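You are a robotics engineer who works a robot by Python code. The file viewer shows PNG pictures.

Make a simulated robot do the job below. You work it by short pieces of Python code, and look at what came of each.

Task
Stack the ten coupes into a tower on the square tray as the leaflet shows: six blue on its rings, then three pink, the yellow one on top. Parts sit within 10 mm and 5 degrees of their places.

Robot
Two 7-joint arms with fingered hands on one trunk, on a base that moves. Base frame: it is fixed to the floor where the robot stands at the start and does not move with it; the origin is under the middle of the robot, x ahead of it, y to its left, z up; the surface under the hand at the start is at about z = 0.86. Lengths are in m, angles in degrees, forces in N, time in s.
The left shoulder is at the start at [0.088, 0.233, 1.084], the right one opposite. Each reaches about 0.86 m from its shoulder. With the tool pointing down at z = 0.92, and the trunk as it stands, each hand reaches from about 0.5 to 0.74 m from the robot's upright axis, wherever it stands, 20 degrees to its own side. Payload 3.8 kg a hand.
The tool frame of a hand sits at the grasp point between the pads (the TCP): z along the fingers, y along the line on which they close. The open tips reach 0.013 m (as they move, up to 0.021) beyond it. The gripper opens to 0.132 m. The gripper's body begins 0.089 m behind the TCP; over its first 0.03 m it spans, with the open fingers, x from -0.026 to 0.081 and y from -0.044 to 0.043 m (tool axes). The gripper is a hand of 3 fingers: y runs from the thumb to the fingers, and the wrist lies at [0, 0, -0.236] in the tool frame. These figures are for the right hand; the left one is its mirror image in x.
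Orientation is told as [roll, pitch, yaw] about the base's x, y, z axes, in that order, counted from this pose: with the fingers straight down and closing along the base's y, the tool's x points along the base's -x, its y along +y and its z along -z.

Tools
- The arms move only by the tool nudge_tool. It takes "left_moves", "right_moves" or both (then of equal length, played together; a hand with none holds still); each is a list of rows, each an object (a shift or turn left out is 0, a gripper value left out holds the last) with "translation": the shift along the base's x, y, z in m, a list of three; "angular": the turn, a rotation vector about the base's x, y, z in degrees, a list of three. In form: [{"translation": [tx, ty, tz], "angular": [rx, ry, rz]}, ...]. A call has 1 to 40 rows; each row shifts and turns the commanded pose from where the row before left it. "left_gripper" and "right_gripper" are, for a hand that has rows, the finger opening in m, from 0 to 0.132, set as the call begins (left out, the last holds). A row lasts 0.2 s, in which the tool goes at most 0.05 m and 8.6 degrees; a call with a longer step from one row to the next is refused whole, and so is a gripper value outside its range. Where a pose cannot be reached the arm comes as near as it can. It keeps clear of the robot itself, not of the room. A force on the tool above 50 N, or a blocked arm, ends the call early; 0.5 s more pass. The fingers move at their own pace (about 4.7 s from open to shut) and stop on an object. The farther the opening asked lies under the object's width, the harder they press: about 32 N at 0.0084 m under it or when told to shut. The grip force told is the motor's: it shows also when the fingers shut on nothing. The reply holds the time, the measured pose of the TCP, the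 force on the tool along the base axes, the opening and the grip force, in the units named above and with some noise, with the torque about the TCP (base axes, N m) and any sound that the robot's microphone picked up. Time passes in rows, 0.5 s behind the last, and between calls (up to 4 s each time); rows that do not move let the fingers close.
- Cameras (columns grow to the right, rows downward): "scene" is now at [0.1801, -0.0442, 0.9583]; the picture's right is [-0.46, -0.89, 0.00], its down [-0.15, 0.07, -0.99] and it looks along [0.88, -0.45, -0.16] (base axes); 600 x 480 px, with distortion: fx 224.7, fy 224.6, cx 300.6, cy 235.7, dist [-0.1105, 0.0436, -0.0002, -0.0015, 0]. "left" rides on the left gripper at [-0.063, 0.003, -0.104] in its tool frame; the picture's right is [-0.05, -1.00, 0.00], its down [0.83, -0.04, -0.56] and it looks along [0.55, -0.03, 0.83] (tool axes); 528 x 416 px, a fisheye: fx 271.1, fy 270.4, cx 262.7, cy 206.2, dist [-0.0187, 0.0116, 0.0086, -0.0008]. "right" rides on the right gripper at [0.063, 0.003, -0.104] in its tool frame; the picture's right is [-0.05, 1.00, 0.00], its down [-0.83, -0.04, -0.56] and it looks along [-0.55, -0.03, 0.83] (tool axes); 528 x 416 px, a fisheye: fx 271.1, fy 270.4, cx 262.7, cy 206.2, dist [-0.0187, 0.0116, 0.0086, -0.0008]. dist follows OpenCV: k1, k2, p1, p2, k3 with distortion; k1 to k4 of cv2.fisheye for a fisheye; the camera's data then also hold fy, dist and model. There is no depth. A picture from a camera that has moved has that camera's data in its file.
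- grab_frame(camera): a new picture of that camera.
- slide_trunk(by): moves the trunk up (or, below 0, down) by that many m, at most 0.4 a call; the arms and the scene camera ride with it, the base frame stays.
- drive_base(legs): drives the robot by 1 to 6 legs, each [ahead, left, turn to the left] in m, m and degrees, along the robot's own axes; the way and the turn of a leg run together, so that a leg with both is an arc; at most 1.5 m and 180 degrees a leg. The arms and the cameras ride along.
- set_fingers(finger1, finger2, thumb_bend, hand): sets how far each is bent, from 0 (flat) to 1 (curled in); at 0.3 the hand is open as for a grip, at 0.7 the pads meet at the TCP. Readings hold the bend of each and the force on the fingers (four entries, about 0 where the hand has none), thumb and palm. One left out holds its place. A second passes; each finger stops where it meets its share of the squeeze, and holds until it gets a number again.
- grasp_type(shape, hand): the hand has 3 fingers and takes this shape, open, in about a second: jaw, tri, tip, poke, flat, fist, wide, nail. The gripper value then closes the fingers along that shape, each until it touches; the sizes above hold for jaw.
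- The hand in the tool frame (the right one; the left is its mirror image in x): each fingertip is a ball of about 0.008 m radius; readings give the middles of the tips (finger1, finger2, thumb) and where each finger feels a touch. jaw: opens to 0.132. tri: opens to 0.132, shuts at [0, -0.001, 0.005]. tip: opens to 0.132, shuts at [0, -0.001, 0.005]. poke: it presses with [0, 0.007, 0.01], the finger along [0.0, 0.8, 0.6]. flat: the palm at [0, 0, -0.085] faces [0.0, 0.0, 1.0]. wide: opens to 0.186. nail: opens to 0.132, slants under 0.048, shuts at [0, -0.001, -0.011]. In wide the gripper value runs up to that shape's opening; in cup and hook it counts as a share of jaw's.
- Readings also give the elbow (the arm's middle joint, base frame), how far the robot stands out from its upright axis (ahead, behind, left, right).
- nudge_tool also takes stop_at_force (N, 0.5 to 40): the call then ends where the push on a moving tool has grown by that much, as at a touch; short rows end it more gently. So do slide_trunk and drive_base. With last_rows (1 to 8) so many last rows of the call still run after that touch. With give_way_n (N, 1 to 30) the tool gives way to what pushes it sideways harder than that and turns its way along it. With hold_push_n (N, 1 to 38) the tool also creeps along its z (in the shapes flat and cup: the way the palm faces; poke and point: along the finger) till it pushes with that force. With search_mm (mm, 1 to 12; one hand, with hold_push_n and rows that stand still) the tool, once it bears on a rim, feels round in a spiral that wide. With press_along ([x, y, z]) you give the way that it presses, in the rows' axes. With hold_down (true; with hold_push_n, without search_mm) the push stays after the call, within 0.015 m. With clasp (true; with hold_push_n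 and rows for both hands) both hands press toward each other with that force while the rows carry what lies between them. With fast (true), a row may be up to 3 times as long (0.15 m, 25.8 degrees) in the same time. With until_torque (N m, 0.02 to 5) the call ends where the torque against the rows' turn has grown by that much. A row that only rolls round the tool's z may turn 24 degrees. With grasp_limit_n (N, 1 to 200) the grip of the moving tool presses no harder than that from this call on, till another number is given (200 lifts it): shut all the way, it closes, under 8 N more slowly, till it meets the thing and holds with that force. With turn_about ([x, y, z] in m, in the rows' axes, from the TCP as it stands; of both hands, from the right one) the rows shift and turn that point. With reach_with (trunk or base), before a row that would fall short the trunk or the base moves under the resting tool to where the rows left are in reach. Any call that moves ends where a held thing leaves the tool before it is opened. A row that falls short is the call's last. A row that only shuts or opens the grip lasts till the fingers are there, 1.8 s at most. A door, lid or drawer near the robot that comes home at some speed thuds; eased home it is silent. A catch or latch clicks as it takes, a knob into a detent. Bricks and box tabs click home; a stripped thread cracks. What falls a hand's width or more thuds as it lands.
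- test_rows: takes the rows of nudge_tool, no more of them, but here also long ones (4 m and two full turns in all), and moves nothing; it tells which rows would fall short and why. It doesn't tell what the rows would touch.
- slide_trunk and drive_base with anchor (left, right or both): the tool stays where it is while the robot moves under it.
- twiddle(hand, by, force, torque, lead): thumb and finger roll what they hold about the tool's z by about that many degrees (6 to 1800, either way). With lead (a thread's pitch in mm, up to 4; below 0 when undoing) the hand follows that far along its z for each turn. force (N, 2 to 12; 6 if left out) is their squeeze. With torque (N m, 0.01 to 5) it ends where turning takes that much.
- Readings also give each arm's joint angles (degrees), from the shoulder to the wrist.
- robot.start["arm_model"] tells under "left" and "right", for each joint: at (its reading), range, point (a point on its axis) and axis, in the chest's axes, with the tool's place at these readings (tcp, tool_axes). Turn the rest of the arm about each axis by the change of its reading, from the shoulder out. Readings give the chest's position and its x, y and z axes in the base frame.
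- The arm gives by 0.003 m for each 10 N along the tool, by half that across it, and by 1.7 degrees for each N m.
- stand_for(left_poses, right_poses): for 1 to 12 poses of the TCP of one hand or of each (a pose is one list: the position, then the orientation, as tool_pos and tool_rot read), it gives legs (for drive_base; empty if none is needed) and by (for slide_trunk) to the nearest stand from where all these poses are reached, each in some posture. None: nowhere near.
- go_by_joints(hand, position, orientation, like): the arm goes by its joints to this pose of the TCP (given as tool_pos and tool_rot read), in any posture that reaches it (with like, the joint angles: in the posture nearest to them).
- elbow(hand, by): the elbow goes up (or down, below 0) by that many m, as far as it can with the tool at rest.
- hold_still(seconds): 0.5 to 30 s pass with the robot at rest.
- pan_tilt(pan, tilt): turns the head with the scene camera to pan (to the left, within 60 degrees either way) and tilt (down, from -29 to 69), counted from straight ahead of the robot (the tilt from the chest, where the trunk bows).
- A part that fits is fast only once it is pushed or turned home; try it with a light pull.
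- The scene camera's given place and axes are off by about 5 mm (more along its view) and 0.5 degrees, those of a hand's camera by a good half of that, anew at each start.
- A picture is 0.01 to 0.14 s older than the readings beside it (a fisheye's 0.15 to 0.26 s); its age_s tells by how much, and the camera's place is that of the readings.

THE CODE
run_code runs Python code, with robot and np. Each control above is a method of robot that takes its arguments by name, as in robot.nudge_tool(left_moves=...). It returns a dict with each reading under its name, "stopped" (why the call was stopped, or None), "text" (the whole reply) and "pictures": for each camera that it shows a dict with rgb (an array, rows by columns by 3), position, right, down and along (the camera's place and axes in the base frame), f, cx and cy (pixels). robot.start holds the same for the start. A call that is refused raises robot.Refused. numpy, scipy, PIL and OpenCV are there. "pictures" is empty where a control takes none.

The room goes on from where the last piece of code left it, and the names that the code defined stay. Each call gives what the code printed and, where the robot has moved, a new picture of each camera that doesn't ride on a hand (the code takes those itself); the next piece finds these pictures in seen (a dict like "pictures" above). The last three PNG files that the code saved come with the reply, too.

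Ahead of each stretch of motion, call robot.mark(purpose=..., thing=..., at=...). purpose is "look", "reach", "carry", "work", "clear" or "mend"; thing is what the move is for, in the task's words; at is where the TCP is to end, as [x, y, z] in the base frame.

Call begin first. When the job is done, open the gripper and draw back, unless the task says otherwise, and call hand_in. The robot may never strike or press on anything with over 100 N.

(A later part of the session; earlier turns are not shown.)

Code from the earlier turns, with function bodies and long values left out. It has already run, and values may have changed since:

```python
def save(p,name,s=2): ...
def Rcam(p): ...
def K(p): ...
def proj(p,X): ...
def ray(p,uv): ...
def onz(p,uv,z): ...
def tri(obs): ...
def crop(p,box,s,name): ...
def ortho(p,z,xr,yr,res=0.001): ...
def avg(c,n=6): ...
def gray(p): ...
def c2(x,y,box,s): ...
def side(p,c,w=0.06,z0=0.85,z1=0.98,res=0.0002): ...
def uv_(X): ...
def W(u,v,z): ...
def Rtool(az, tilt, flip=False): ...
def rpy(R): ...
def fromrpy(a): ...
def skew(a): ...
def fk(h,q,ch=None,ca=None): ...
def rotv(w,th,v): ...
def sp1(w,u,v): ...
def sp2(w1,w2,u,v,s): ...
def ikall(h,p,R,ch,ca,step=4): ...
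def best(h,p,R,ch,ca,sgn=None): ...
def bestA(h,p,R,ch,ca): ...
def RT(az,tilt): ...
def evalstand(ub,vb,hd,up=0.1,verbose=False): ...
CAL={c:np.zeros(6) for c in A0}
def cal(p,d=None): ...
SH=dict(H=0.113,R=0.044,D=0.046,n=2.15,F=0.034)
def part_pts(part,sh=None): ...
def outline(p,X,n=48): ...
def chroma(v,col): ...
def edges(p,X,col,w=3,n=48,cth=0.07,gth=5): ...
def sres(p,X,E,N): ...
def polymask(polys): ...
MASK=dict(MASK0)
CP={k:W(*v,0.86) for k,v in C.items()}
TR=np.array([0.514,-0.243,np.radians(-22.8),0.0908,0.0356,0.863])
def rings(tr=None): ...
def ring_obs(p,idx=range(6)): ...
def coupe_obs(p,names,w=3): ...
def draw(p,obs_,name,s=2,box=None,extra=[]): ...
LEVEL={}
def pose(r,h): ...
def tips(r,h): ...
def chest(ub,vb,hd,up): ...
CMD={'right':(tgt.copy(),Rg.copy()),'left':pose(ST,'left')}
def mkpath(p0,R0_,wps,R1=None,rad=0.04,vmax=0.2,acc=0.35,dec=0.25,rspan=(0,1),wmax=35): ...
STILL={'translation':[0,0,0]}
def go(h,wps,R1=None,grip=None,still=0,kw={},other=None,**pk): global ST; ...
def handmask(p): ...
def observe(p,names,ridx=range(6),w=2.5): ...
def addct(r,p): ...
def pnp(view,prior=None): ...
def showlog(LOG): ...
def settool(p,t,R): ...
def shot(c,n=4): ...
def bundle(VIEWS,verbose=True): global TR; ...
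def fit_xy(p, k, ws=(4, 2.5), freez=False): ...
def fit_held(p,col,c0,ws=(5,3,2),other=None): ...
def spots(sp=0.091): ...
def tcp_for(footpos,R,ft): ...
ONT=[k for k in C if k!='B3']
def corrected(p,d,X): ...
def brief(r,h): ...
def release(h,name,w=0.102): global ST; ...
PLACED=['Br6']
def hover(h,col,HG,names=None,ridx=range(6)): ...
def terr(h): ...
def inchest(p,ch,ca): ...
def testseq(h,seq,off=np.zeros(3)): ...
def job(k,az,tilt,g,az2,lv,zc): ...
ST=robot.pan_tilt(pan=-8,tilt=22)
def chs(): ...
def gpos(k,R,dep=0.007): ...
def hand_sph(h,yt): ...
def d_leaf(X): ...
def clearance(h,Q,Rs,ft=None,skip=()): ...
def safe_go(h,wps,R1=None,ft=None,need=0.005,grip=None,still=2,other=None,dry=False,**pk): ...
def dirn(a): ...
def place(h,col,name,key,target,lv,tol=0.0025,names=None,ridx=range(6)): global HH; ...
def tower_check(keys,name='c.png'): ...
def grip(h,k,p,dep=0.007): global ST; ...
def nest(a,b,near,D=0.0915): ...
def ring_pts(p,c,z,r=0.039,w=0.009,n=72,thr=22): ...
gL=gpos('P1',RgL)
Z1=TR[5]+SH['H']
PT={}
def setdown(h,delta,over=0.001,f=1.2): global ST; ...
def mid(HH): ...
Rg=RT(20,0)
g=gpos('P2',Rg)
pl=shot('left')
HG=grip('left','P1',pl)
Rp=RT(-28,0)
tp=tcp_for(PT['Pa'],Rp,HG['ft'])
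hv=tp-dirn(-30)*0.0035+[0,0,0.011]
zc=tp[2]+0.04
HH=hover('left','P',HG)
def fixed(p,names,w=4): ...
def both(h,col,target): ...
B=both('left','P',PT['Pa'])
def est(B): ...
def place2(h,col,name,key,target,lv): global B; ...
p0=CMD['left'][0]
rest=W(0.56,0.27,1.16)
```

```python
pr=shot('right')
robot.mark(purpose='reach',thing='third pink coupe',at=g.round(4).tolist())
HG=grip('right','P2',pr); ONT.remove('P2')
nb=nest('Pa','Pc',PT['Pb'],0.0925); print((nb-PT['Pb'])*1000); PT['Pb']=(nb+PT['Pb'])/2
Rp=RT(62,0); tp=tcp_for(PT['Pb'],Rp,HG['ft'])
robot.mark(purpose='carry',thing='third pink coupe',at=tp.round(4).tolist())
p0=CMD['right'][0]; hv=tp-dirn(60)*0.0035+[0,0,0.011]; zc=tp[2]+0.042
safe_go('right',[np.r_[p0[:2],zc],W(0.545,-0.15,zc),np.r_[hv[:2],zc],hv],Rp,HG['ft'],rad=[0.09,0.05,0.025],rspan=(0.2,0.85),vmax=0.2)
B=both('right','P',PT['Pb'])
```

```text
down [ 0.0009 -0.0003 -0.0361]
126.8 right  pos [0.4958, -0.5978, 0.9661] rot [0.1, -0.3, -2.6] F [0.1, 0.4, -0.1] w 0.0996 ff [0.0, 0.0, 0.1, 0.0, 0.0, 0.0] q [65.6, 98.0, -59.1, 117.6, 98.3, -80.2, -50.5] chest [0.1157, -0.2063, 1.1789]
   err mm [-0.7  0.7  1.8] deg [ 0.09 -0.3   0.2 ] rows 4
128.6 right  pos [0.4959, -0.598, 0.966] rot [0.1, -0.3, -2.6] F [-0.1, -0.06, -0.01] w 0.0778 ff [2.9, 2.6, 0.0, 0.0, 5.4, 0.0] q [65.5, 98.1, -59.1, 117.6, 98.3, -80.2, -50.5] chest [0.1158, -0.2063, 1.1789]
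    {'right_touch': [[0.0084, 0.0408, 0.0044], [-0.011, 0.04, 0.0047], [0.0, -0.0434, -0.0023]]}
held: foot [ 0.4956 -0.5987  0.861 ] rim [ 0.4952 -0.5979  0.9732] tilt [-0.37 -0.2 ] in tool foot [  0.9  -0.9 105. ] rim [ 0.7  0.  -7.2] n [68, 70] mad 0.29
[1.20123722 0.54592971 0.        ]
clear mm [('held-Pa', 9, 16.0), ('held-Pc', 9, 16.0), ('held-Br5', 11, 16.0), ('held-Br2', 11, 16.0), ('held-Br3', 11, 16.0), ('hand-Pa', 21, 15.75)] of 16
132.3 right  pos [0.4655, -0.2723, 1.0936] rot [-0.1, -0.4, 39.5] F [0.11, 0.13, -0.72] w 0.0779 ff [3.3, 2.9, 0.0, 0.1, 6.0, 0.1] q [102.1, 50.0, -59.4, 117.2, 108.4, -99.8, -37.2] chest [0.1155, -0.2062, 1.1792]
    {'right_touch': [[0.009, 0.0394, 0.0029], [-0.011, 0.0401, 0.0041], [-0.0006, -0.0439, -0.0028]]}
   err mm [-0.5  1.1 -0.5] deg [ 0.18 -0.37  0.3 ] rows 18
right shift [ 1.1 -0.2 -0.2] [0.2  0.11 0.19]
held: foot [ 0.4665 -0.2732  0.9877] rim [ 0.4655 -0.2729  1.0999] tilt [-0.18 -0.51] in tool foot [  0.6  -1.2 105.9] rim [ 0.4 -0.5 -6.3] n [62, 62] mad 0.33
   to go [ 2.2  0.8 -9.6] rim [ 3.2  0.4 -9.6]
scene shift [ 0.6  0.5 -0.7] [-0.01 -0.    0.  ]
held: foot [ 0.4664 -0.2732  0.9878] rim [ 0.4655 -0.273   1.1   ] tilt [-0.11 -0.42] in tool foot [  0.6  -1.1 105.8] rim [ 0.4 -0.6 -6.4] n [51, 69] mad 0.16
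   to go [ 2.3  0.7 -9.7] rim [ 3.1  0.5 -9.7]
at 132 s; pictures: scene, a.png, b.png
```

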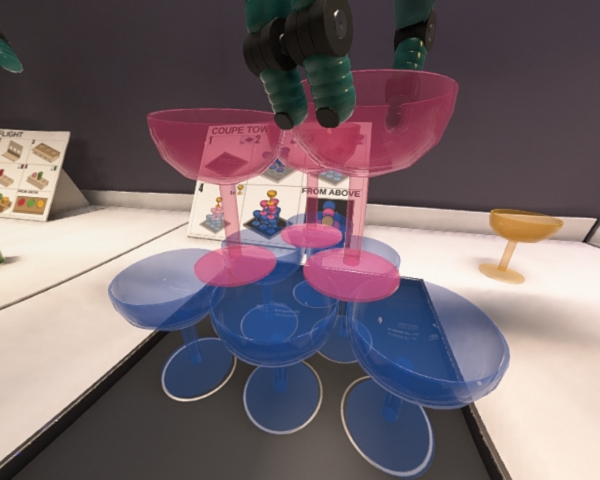

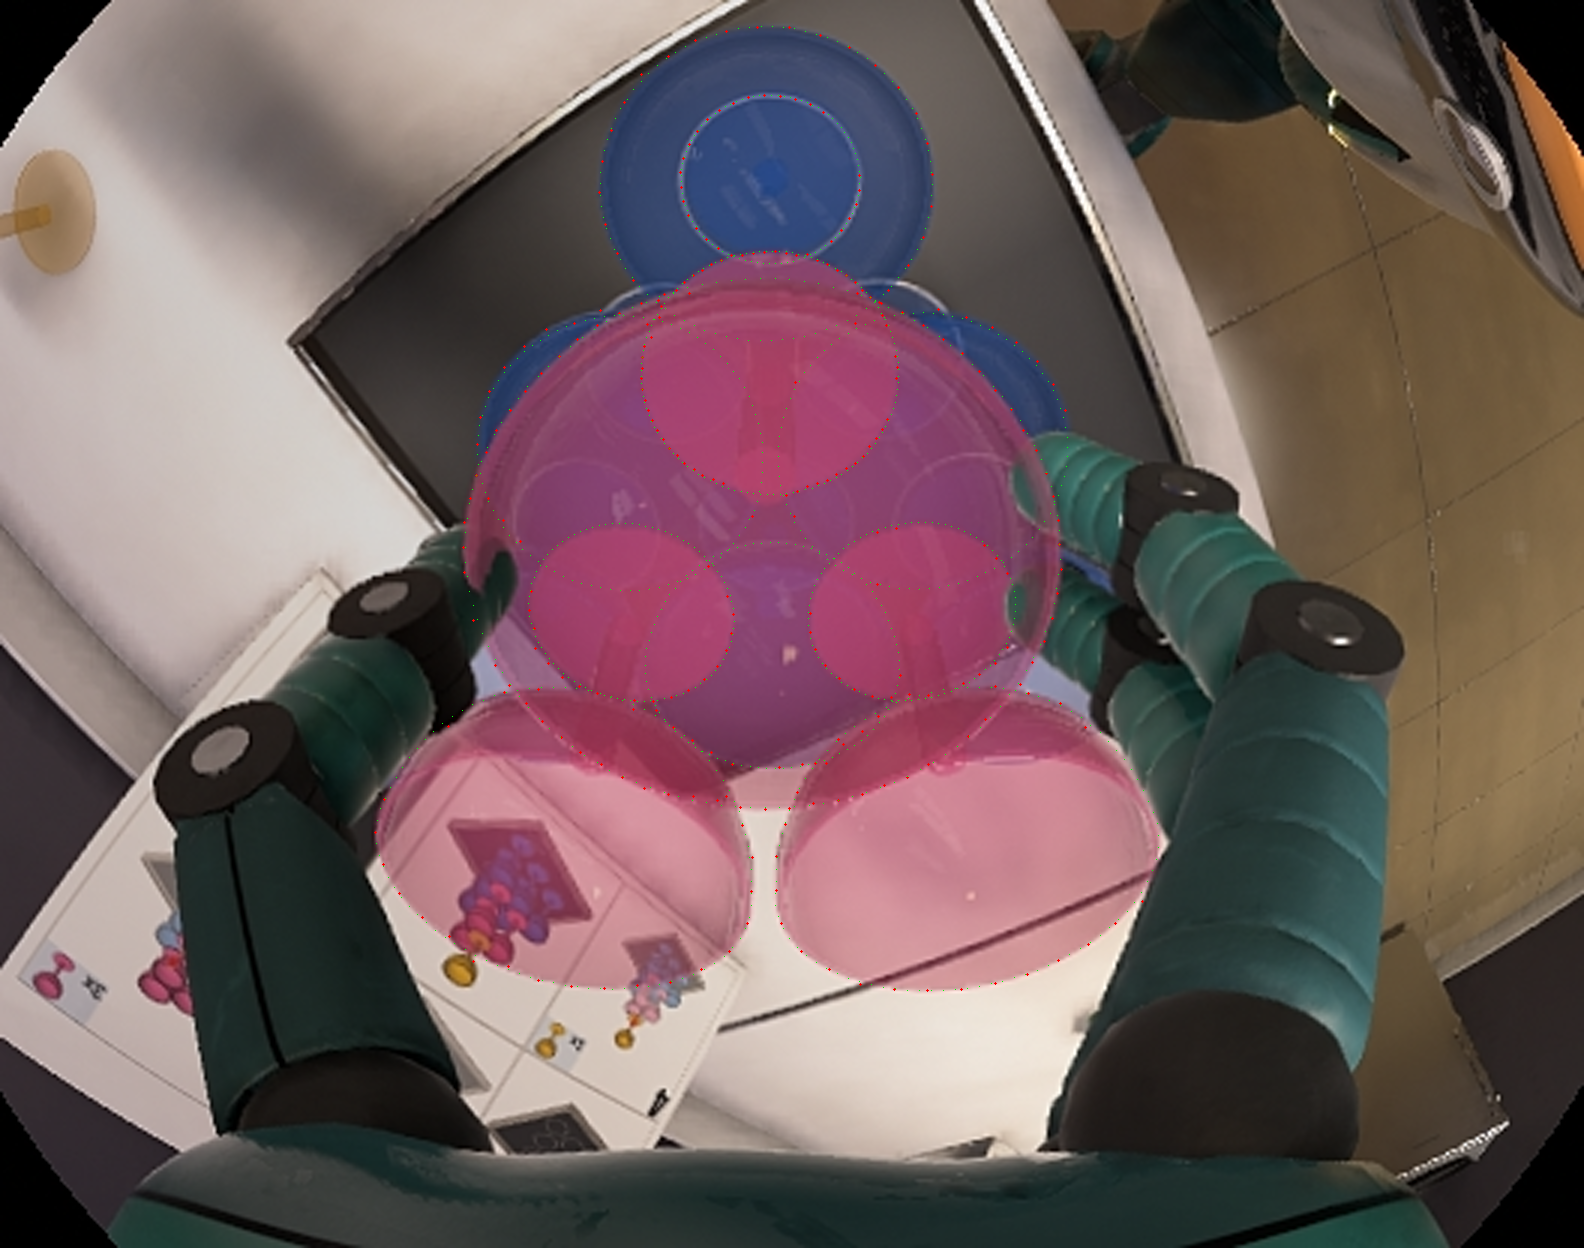

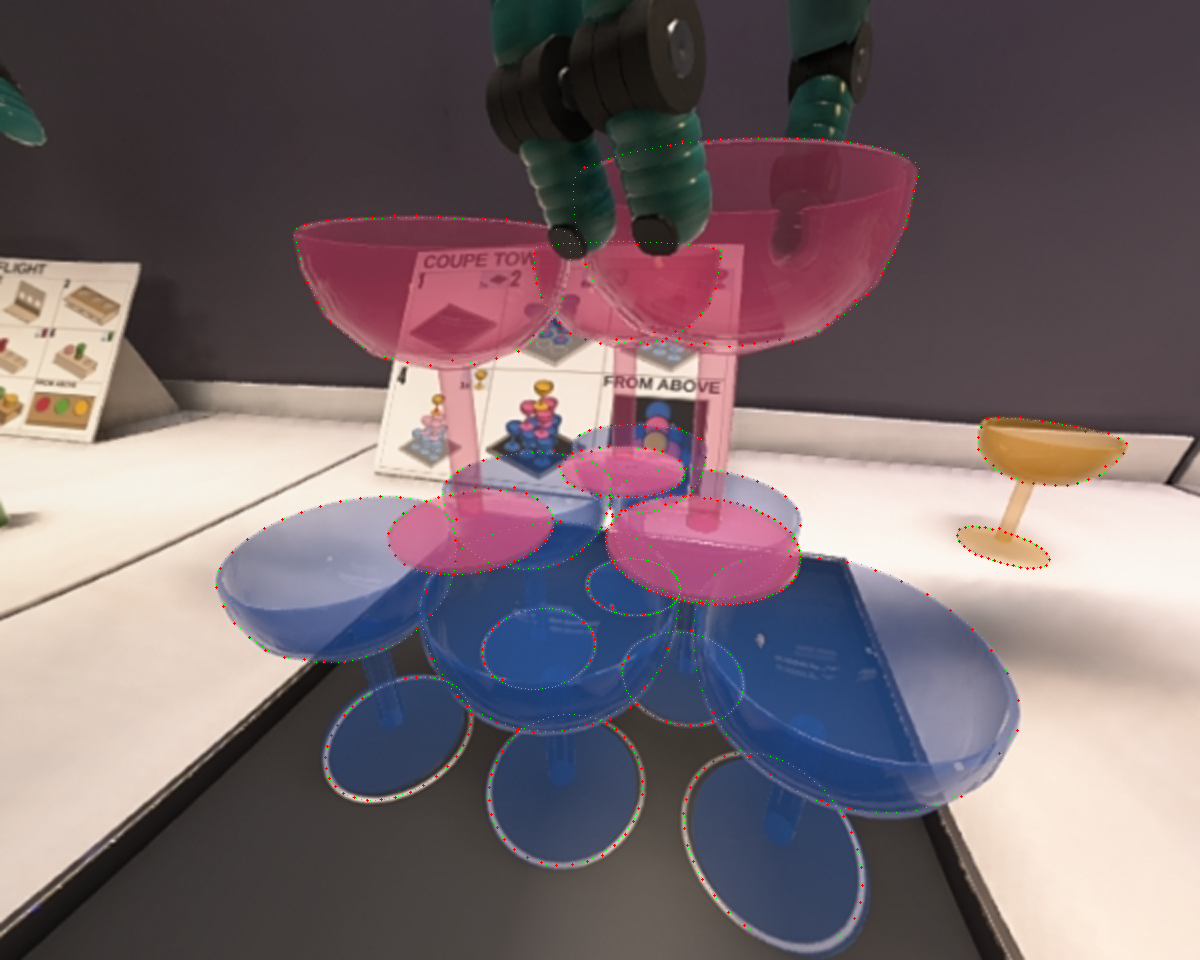

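```python
place2('right','P','third pink coupe','Pb',PT['Pb'],1)
print([(tl,[int(bestA('right',np.r_[TR[:2],z],RT(45,tl),*chs())[1]) for z in (1.195,1.235,1.27)]) for tl in (0,5,10,15)])
Rg=RT(15,9); g=gpos('Y',Rg); p0=CMD['right'][0]
robot.mark(purpose='reach',thing='yellow coupe',at=g.round(4).tolist())
safe_go('right',[np.r_[p0[:2],1.16],W(0.66,-0.2,1.15),np.r_[g[:2],1.05],g+[0,0,0.035]],Rg,rad=[0.04,0.08,0.04],rspan=(0.17,0.9),need=0.003,vmax=0.24)
o=tower_check(PLACED)
pr=shot('right'); print(fit_xy(pr,'Y'),CP['Y']); draw(*observe(pr,ONT),'b.png',2)
```

```text
134.5 right  pos [0.4691, -0.2714, 1.0863] rot [-0.1, -0.4, 39.5] F [0.13, -0.2, -0.48] w 0.0779 ff [3.2, 2.8, 0.1, 0.0, 6.0, 0.1] q [101.3, 49.5, -60.0, 117.0, 107.2, -99.3, -37.5] chest [0.1155, -0.2063, 1.1792]
    {'right_touch': [[0.0091, 0.0406, 0.0045], [-0.0115, 0.0397, 0.004], [-0.0002, -0.0437, -0.0021]]}
   moved [ 3.6  0.9 -7.3] asked [ 2.5  0.7 -9.7]
right shift [ 0.9  0.6 -1.6] [0.19 0.17 0.17]
held: foot [ 0.4699 -0.2714  0.9789] rim [ 0.4688 -0.2711  1.0911] tilt [-0.17 -0.56] in tool foot [  0.2  -0.3 107.4] rim [ 0.   0.4 -4.8] n [60, 63] mad 0.38
   to go [-1.2 -1.1 -0.8] rim [-0.1 -1.4 -0.8]
scene shift [ 0.5  0.5 -0.7] [-0.   -0.    0.01]
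held: foot [ 0.4694 -0.2716  0.9798] rim [ 0.4685 -0.2713  1.092 ] tilt [-0.19 -0.45] in tool foot [  0.6  -0.2 106.5] rim [ 0.3  0.5 -5.7] n [51, 72] mad 0.18
   to go [-0.8 -0.9 -1.8] rim [ 0.1 -1.2 -1.8]
placed err [0.7 1.1 1.3] False
Traceback (most recent call last):
  File "code45", line 2, in <module>
    place2('right','P','third pink coupe','Pb',PT['Pb'],1)
    ~~~~~~^^^^^^^^^^^^^^^^^^^^^^^^^^^^^^^^^^^^^^^^^^^^^^^^
  File "code43", line 8, in place2
    assert touched and np.linalg.norm(e[:2])<0.003 and abs(e[2])<0.0012
           ^^^^^^^^^^^^^^^^^^^^^^^^^^^^^^^^^^^^^^^^^^^^^^^^^^^^^^^^^^^^
AssertionError
at 135 s; pictures: scene, a.png, b.png
```

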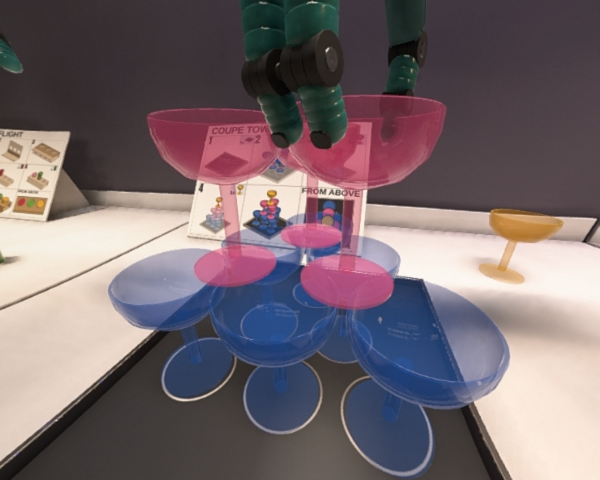

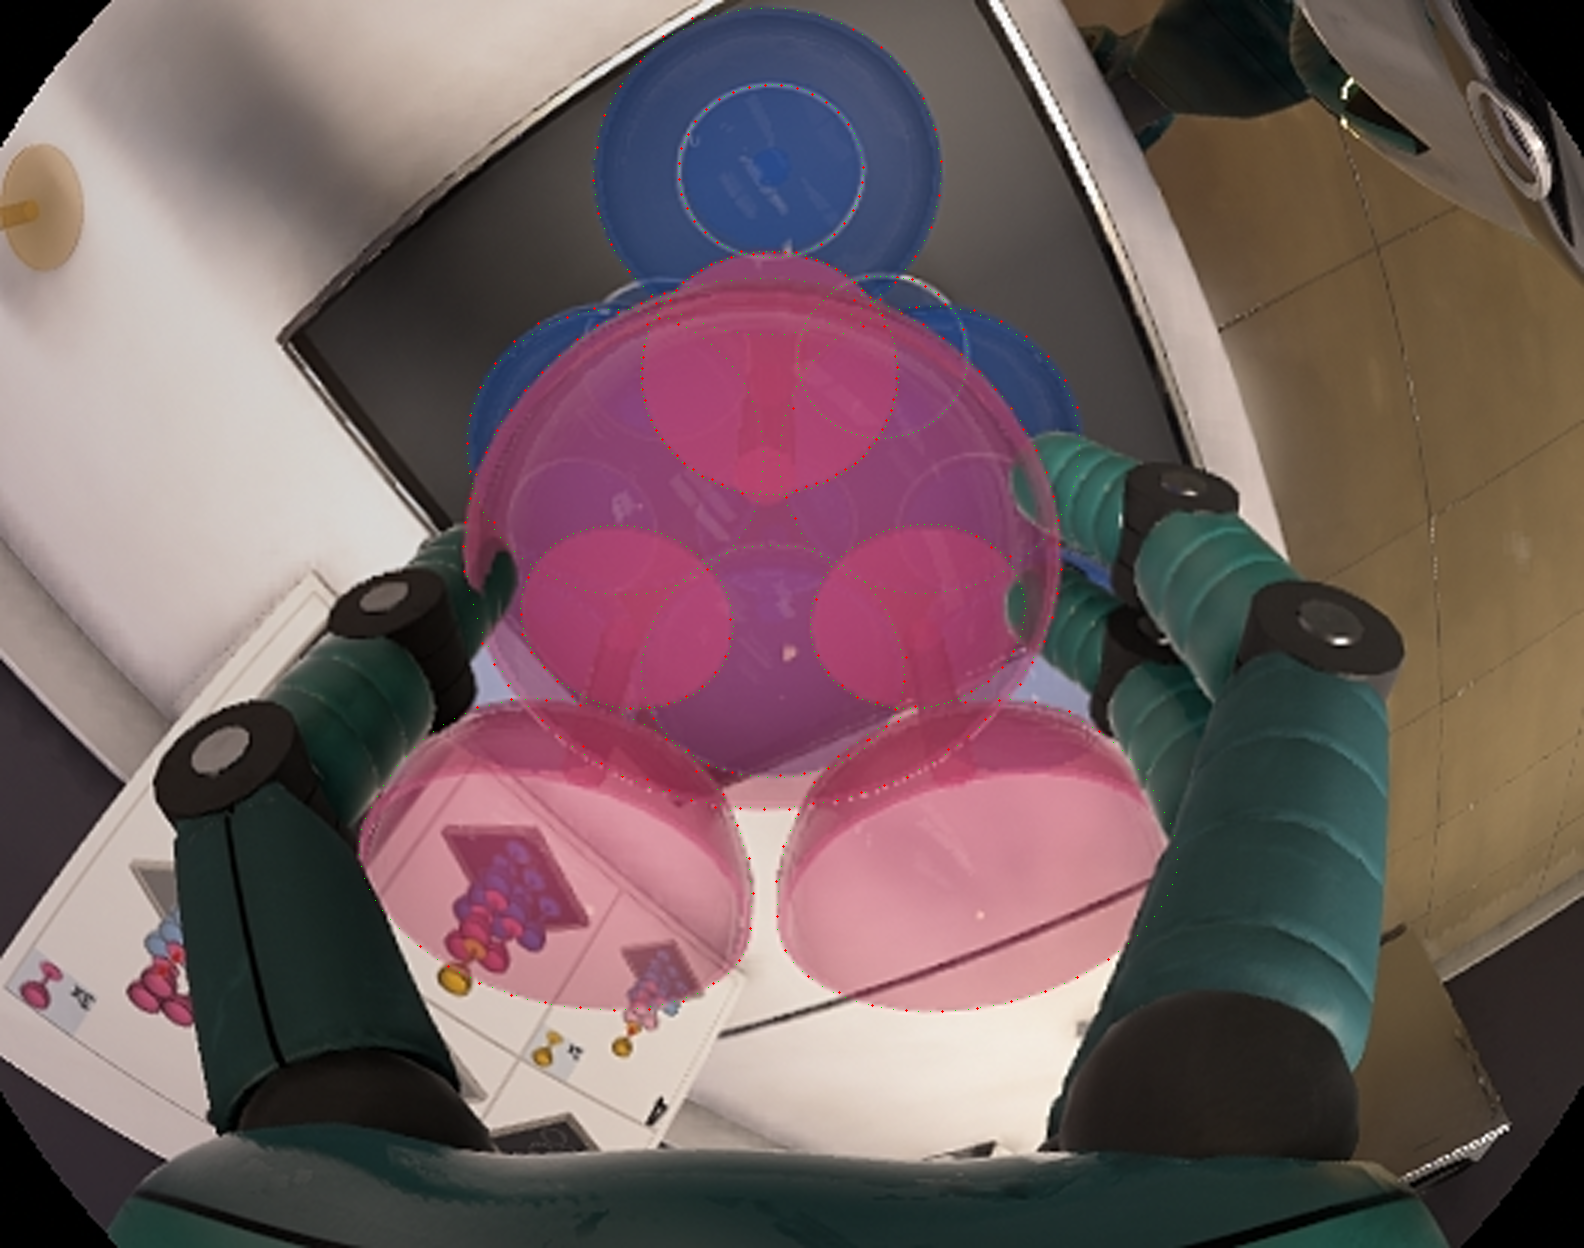

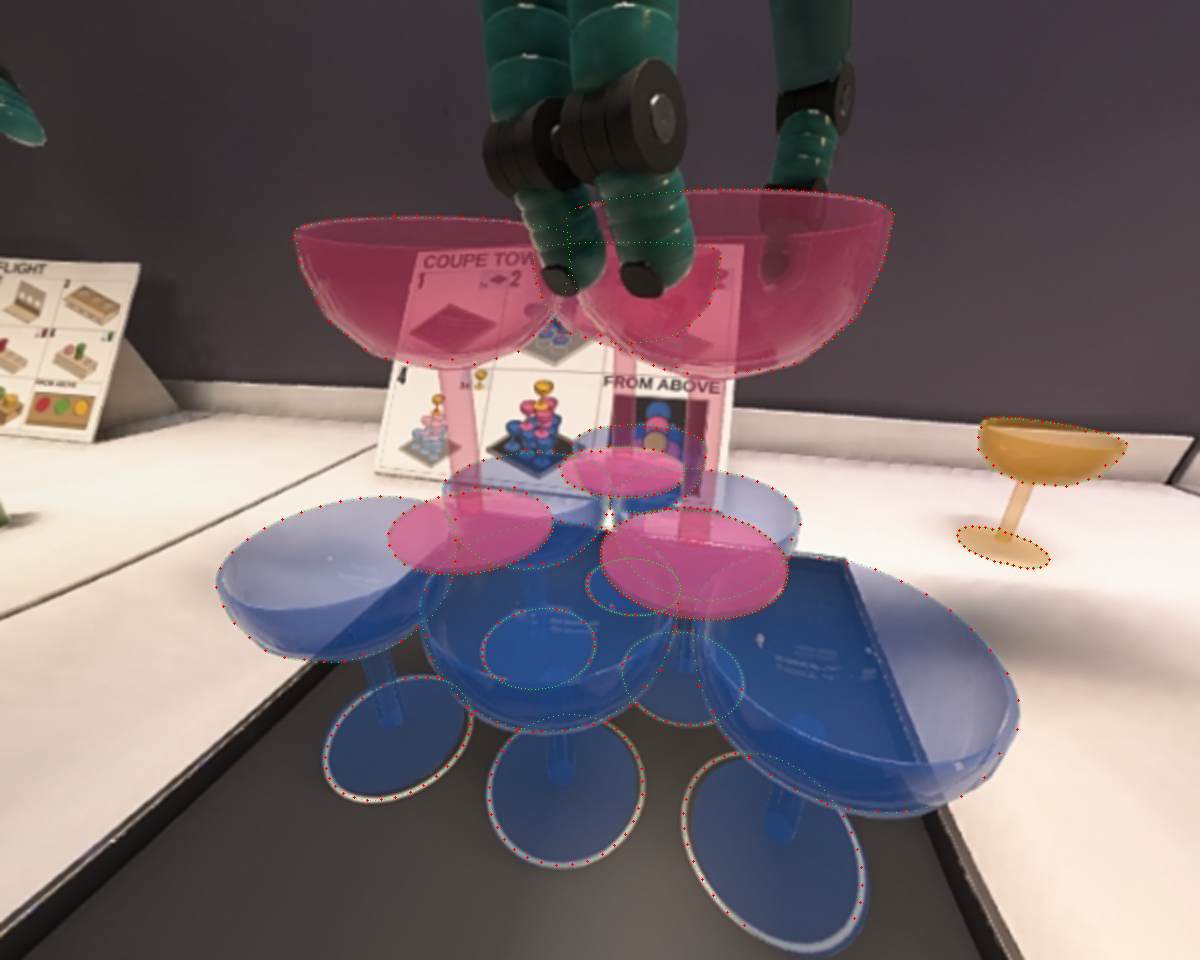

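```python
ST=robot.nudge_tool(right_moves=[{'translation':[0,0,-0.0005]}]*5+[STILL]*2,stop_at_force=1.2); brief(ST,'right')
touched=bool(ST['stopped']) or ST.get('right_mean force',[0,0,-1])[2]>0.1
CMD['right']=(pose(ST,'right')[0],CMD['right'][1])
B=both('right','P',PT['Pb']); e=est(B)-PT['Pb']; print(e*1000,touched)
assert touched and abs(e[2])<0.0012 and np.linalg.norm(e[:2])<0.003
CP['Pb']=np.r_[est(B)[:2],Z1]; LEVEL['Pb']=1; PLACED.append('Pb')
release('right','third pink coupe')
print([(tl,[int(bestA('right',np.r_[TR[:2],z],RT(45,tl),*chs())[1]) for z in (1.195,1.235,1.27)]) for tl in (0,5,10,15)])
Rg=RT(15,9); g=gpos('Y',Rg); p0=CMD['right'][0]
robot.mark(purpose='reach',thing='yellow coupe',at=g.round(4).tolist())
safe_go('right',[np.r_[p0[:2],1.16],W(0.66,-0.2,1.15),np.r_[g[:2],1.05],g+[0,0,0.035]],Rg,rad=[0.04,0.08,0.04],rspan=(0.17,0.9),need=0.003,vmax=0.24)
o=tower_check(PLACED)
pr=shot('right'); print(fit_xy(pr,'Y'),CP['Y']); draw(*observe(pr,ONT),'b.png',2)
```

```text
136.2 right STOP stopped in row 6 (right hand): the force on the tool changed by as muc pos [0.4682, -0.2714, 1.084] rot [0.0, -0.4, 39.5] F [-0.5, 0.5, 0.7] w 0.0778 ff [3.2, 2.8, 0.0, 0.2, 6.0, 0.0] q [101.1, 49.7, -60.0, 117.3, 107.1, -99.2, -37.4] chest [0.1154, -0.2063, 1.1792]
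    {'right_touch': [[0.0088, 0.0397, 0.0037], [-0.0112, 0.039, 0.004], [-0.0004, -0.0438, -0.003]]}
right shift [ 0.9 -0.  -0.7] [0.19 0.12 0.15]
held: foot [ 0.4688 -0.2717  0.9777] rim [ 0.4679 -0.2717  1.0899] tilt [-0.02 -0.44] in tool foot [  0.5  -0.6 106.3] rim [ 0.4 -0.1 -5.9] n [61, 65] mad 0.4
   to go [-0.1 -0.7  0.4] rim [ 0.7 -0.8  0.4]
scene shift [ 0.6  0.4 -0.7] [-0.01 -0.01  0.01]
held: foot [ 0.4686 -0.2721  0.9785] rim [ 0.4678 -0.2721  1.0907] tilt [ 0.02 -0.39] in tool foot [  0.9  -0.8 105.5] rim [ 0.7 -0.3 -6.7] n [51, 72] mad 0.22
   to go [ 0.  -0.4 -0.4] rim [ 0.8 -0.4 -0.4]
[-0.1875826   0.56460527  0.03967247] True
137.5 right  pos [0.4681, -0.2714, 1.0839] rot [-0.1, -0.4, 39.5] F [0.29, 0.04, 0.25] w 0.1004 ff [0.1, 0.0, 0.1, 0.1, 0.1, 0.0] q [101.1, 49.7, -60.0, 117.3, 107.1, -99.2, -37.4] chest [0.1154, -0.2063, 1.1792]
[(0, [27, 23, 20]), (5, [30, 26, 21]), (10, [32, 26, 24]), (15, [32, 30, 26])]
clear mm [('hand-Pb', 7, 0.75), ('hand-Y', 18, 15.0), ('hand-Pa', 20, 0.75), ('hand-Pc', 26, 0.0), ('hand-Br2', 92, 0.0), ('hand-Br5', 92, 0.0)] of 15
141.0 right  pos [0.6142, -0.6367, 1.0016] rot [0.1, -9.2, -7.5] F [-0.12, 0.18, -0.5] w 0.1006 ff [0.1, 0.0, 0.0, 0.0, 0.0, 0.1] q [79.7, 89.0, -68.2, 95.4, 95.1, -79.5, -56.9] chest [0.1159, -0.2062, 1.1789]
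   err mm [-0.9 -1.8  1.3] deg [ 0.07 -0.21  0.32] rows 17
Br6 vs map [ 0.  -0.4]
Br4 vs map [ 0.1 -0.1]
Br5 vs map [-1.7 -0.1]
Br2 vs map [ 1.4 -1.3]
Br3 vs map [-0.3 -0.2]
Br1 vs map [-0.2 -0.1]
Pc vs map [ 1.5 -0. ]
Pa vs map [0.6 0.5]
Pb vs map [ 0.7 -0.3]
[ 0.6166083  -0.63414843  0.86015318] [ 0.61582365 -0.63495306  0.86015318]
at 141 s; pictures: scene, a.png, c.png, b.png
```

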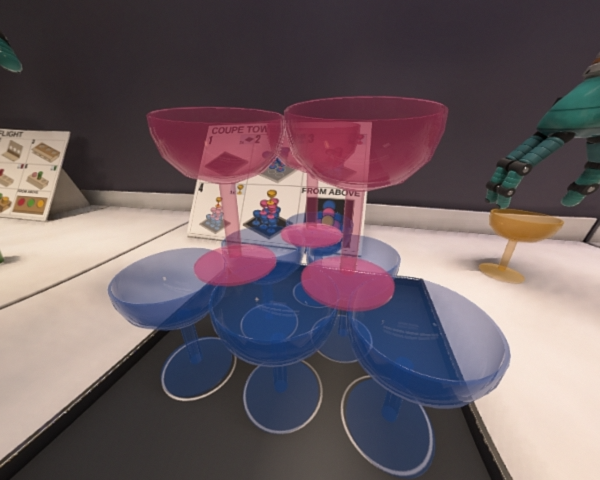

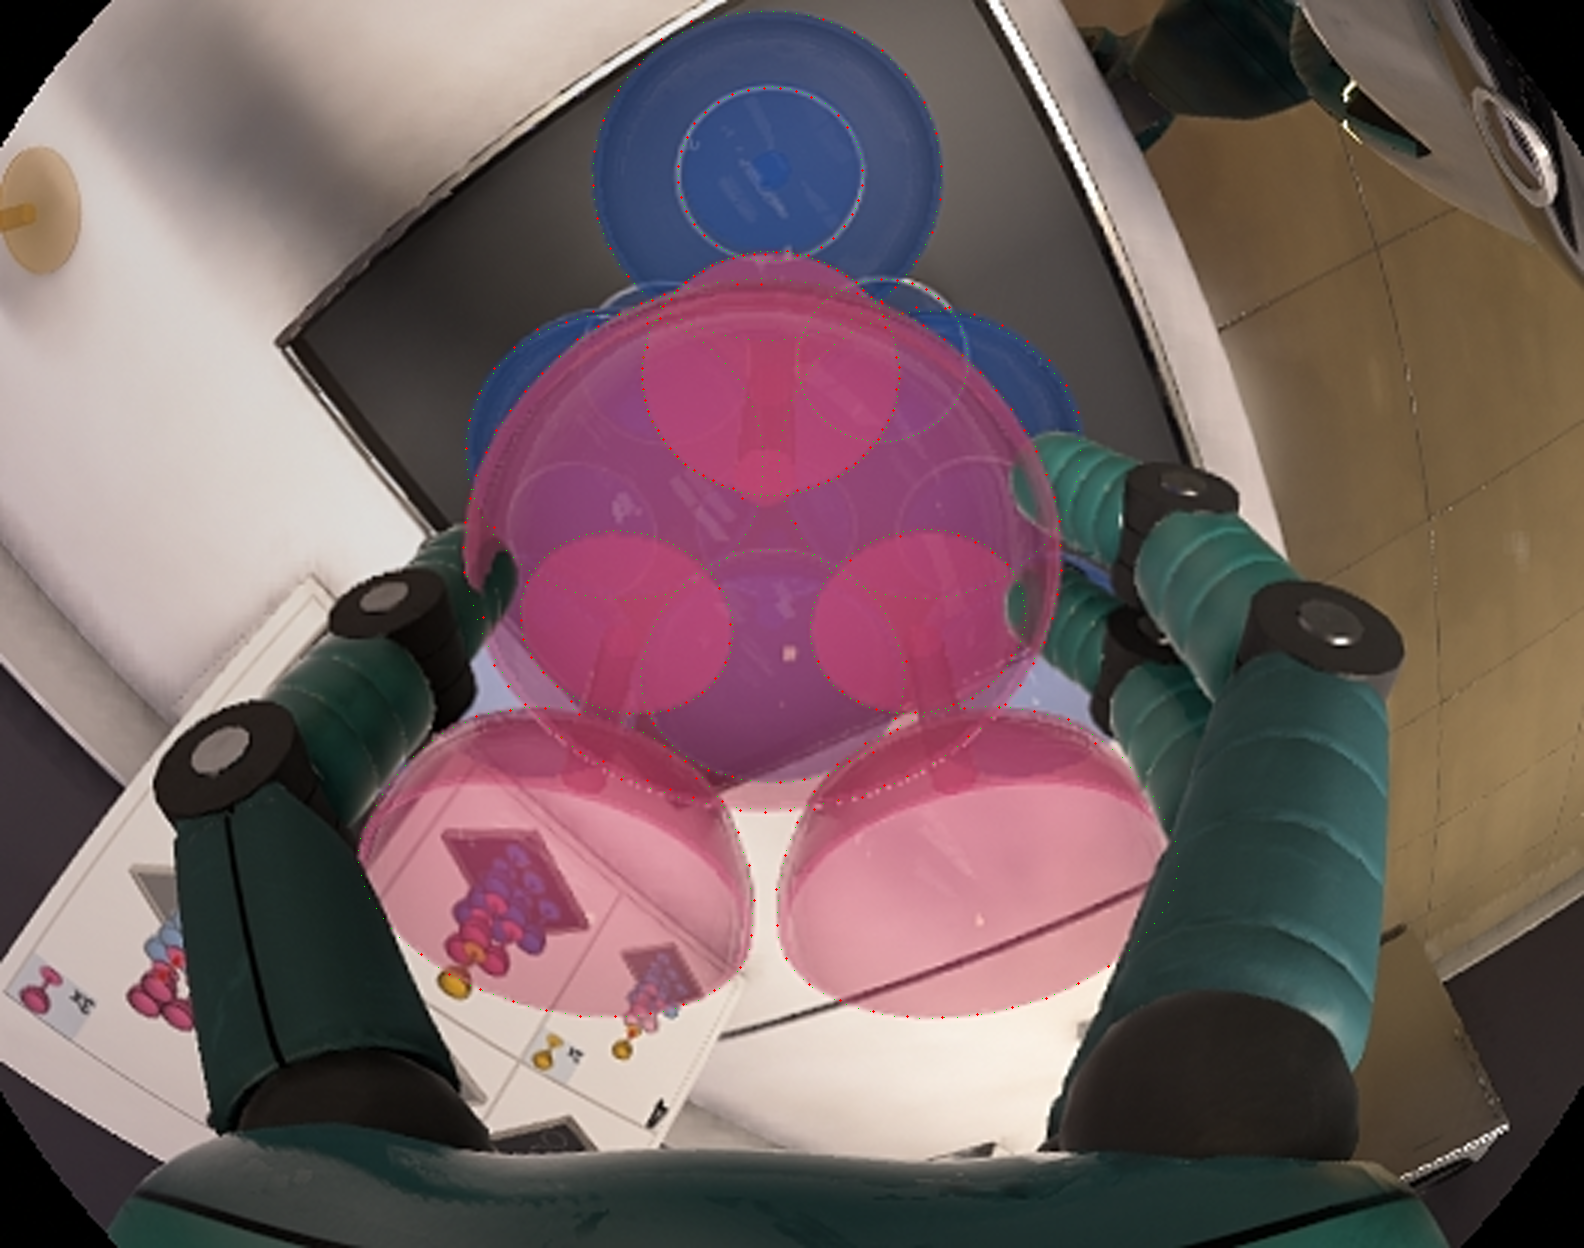

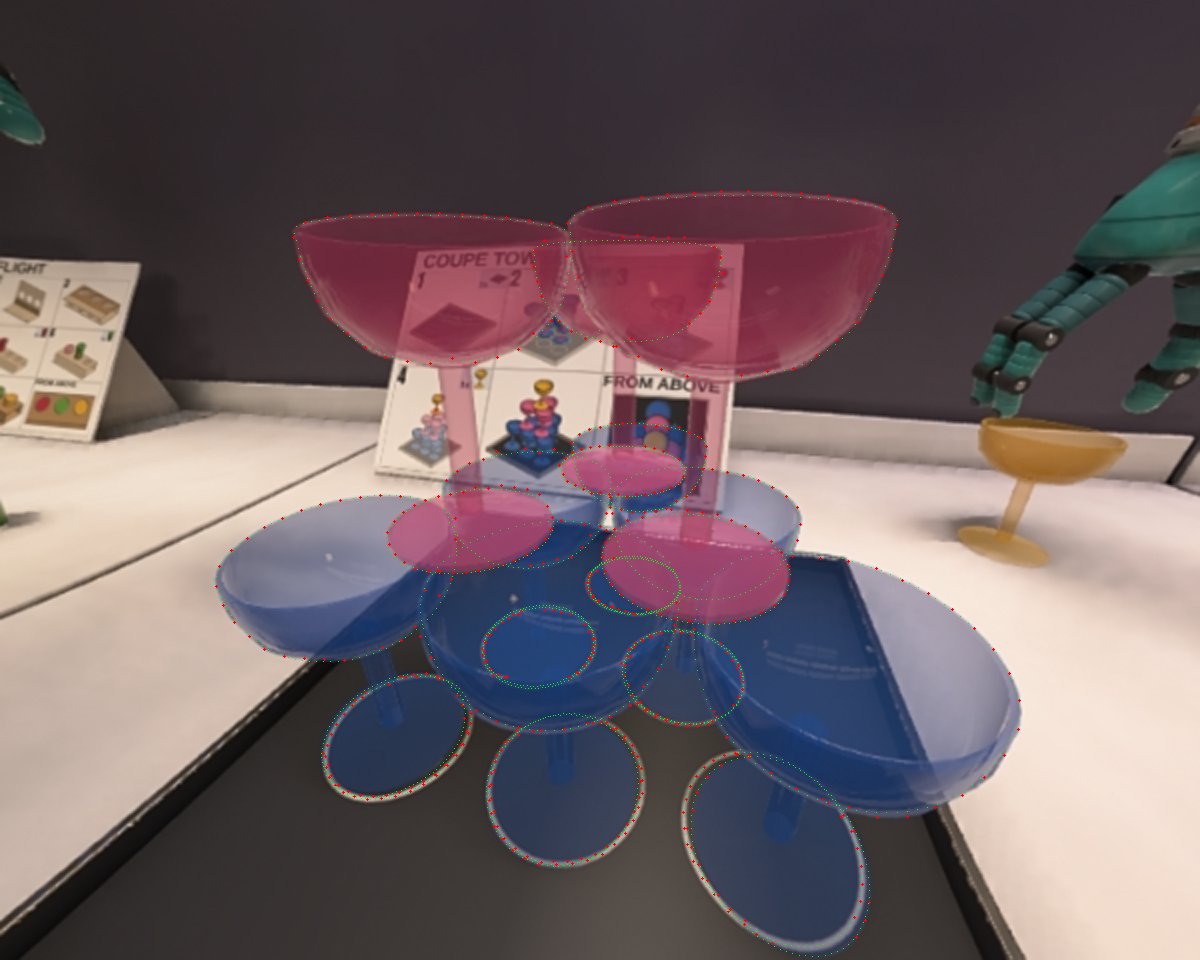

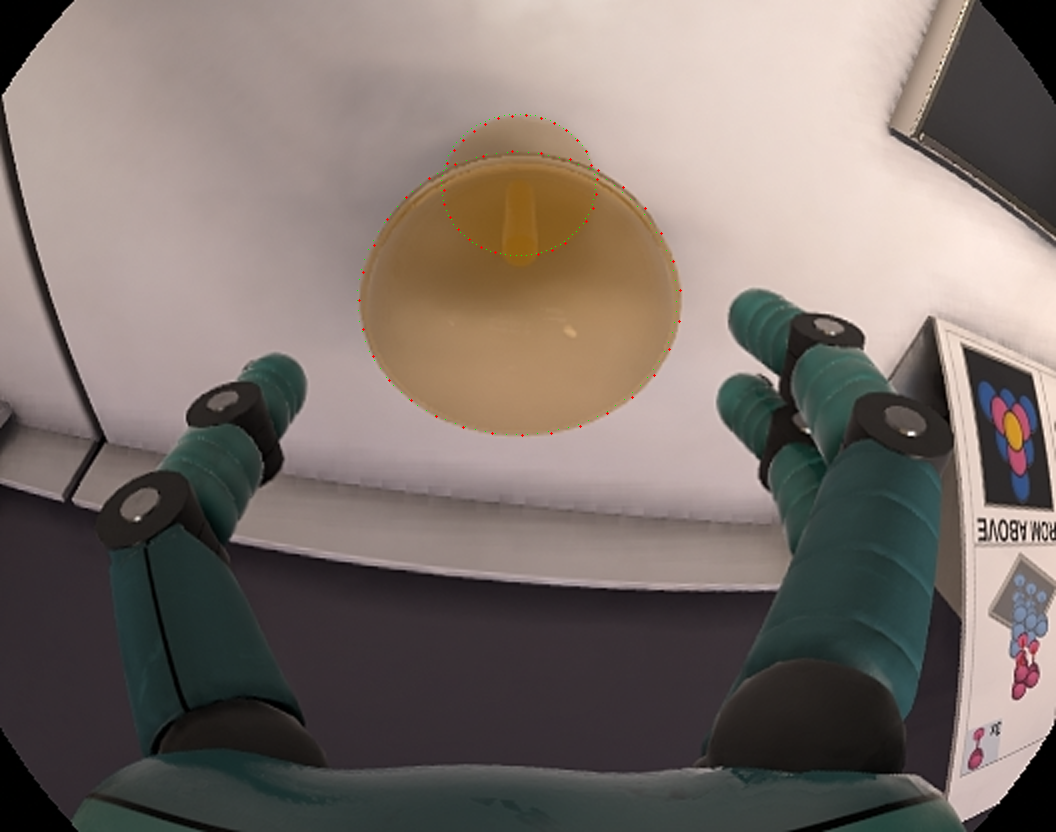

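```python
HG=grip('right','Y',pr,dep=0.008); ONT.remove('Y')
TY=np.mean([CP[k] for k in ['Pa','Pb','Pc']],0); TY[2]=Z1+SH['H']+0.0003; print(TY,(TY[:2]-TR[:2])*1000)
Rp=RT(45,9); tp=tcp_for(TY,Rp,HG['ft'])
robot.mark(purpose='carry',thing='yellow coupe',at=tp.round(4).tolist())
p0=CMD['right'][0]; hv=tp+[0,0,0.011]; zc=tp[2]+0.042
safe_go('right',[np.r_[p0[:2],1.06],W(0.70,-0.21,zc),np.r_[hv[:2],zc],hv],Rp,HG['ft'],rad=[0.06,0.08,0.025],rspan=(0.15,0.85),vmax=0.2)
HH=hover('right','Y',HG,names=['Pa','Pb','Pc','Br1','Br3']); print((TY-HH['fw'])*1000,(TY-mid(HH))*1000)
B=both('right','Y',TY)
```

```text
down [ 0.0013  0.0017 -0.0366]
142.2 right  pos [0.6165, -0.6346, 0.963] rot [0.1, -9.1, -7.5] F [-1.1, 0.7, 0.3] w 0.1006 ff [0.0, 0.0, 0.1, 0.0, 0.0, 0.0] q [77.4, 87.3, -71.7, 95.4, 93.2, -74.2, -56.0] chest [0.1154, -0.2062, 1.1799]
   err mm [ 0.1 -1.4 -0.7] deg [ 0.08 -0.11  0.32] rows 4
144.0 right  pos [0.6168, -0.6359, 0.9631] rot [0.1, -9.2, -7.5] F [-0.32, 0.19, -0.03] w 0.0774 ff [2.7, 2.8, 0.0, 0.0, 5.4, 0.0] q [77.4, 87.4, -71.6, 95.4, 93.2, -74.2, -56.0] chest [0.1155, -0.2062, 1.1799]
    {'right_touch': [[0.0087, 0.039, 0.0055], [-0.0101, 0.0398, 0.0045], [-0.0002, -0.0431, -0.0041]]}
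held: foot [ 0.6166 -0.6364  0.8605] rim [ 0.6159 -0.6359  0.9727] tilt [-0.3  -0.34] in tool foot [ 16.5  -0.7 101.2] rim [-0.7 -0.1 -9.7] n [62, 66] mad 0.32
[ 0.51185662 -0.24029532  1.09056413] [0.3787266  0.73797925]
clear mm [('held-Pc', 11, 18.0), ('held-Pa', 11, 18.0), ('held-Pb', 11, 18.0), ('hand-Pa', 98, 18.0), ('hand-Pc', 100, 18.0), ('hand-Pb', 102, 18.0)] of 18
148.2 right  pos [0.5122, -0.24, 1.2062] rot [0.1, -9.2, 22.5] F [0.05, 0.13, -0.56] w 0.0767 ff [3.3, 3.2, 0.1, 0.0, 6.5, 0.0] q [120.2, 49.4, -64.9, 101.1, 112.8, -98.7, -29.5] chest [0.1156, -0.2062, 1.1799]
    {'right_touch': [[0.009, 0.0385, 0.0048], [-0.01, 0.0405, 0.0039], [0.0, -0.0431, -0.0045]]}
   err mm [ 0.2 -0.6  2.1] deg [ 0.17 -0.15  0.32] rows 20
held: foot [ 0.5128 -0.2407  1.1036] rim [ 0.5116 -0.2402  1.2158] tilt [-0.26 -0.6 ] in tool foot [ 16.1  -1.1 101.3] rim [-0.9  0.  -9.6] n [68, 70] mad 0.42
view shift [ 0.5  1.1 -2. ] [-0.06  0.03  0.05] [('ring', 0, 9), ('bowl', 'Pa', 14), ('foot', 'Pa', 22), ('bowl', 'Pb', 13), ('foot', 'Pb', 17), ('bowl', 'Pc', 11), ('foot', 'Pc', 6), ('bowl', 'Br1', 23), ('foot', 'Br1', 16)]
[ -1.6746227   -0.86319284 -11.06213346] [ -1.23386668  -0.98534861 -11.06213346]
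right shift [ 0.5  1.1 -2.2] [-0.1   0.07 -0.06]
held: foot [ 0.5136 -0.2393  1.1015] rim [ 0.5122 -0.2389  1.2137] tilt [-0.21 -0.69] in tool foot [ 15.2  -0.1 103.6] rim [-1.7  1.  -7.4] n [68, 70] mad 0.39
   to go [ -1.7  -1.  -11. ] rim [ -0.4  -1.4 -11. ]
scene shift [ 0.7  0.6 -0.8] [-0.02  0.    0.03]
held: foot [ 0.5137 -0.2402  1.1021] rim [ 0.5138 -0.2395  1.2143] tilt [-0.35  0.05] in tool foot [ 15.4  -1.  102.9] rim [-2.9 -0.2 -7.8] n [0, 66] mad 0.12
   to go [ -1.8  -0.1 -11.6] rim [ -1.9  -0.8 -11.6]
at 148 s; pictures: scene, a.png, b.png
```

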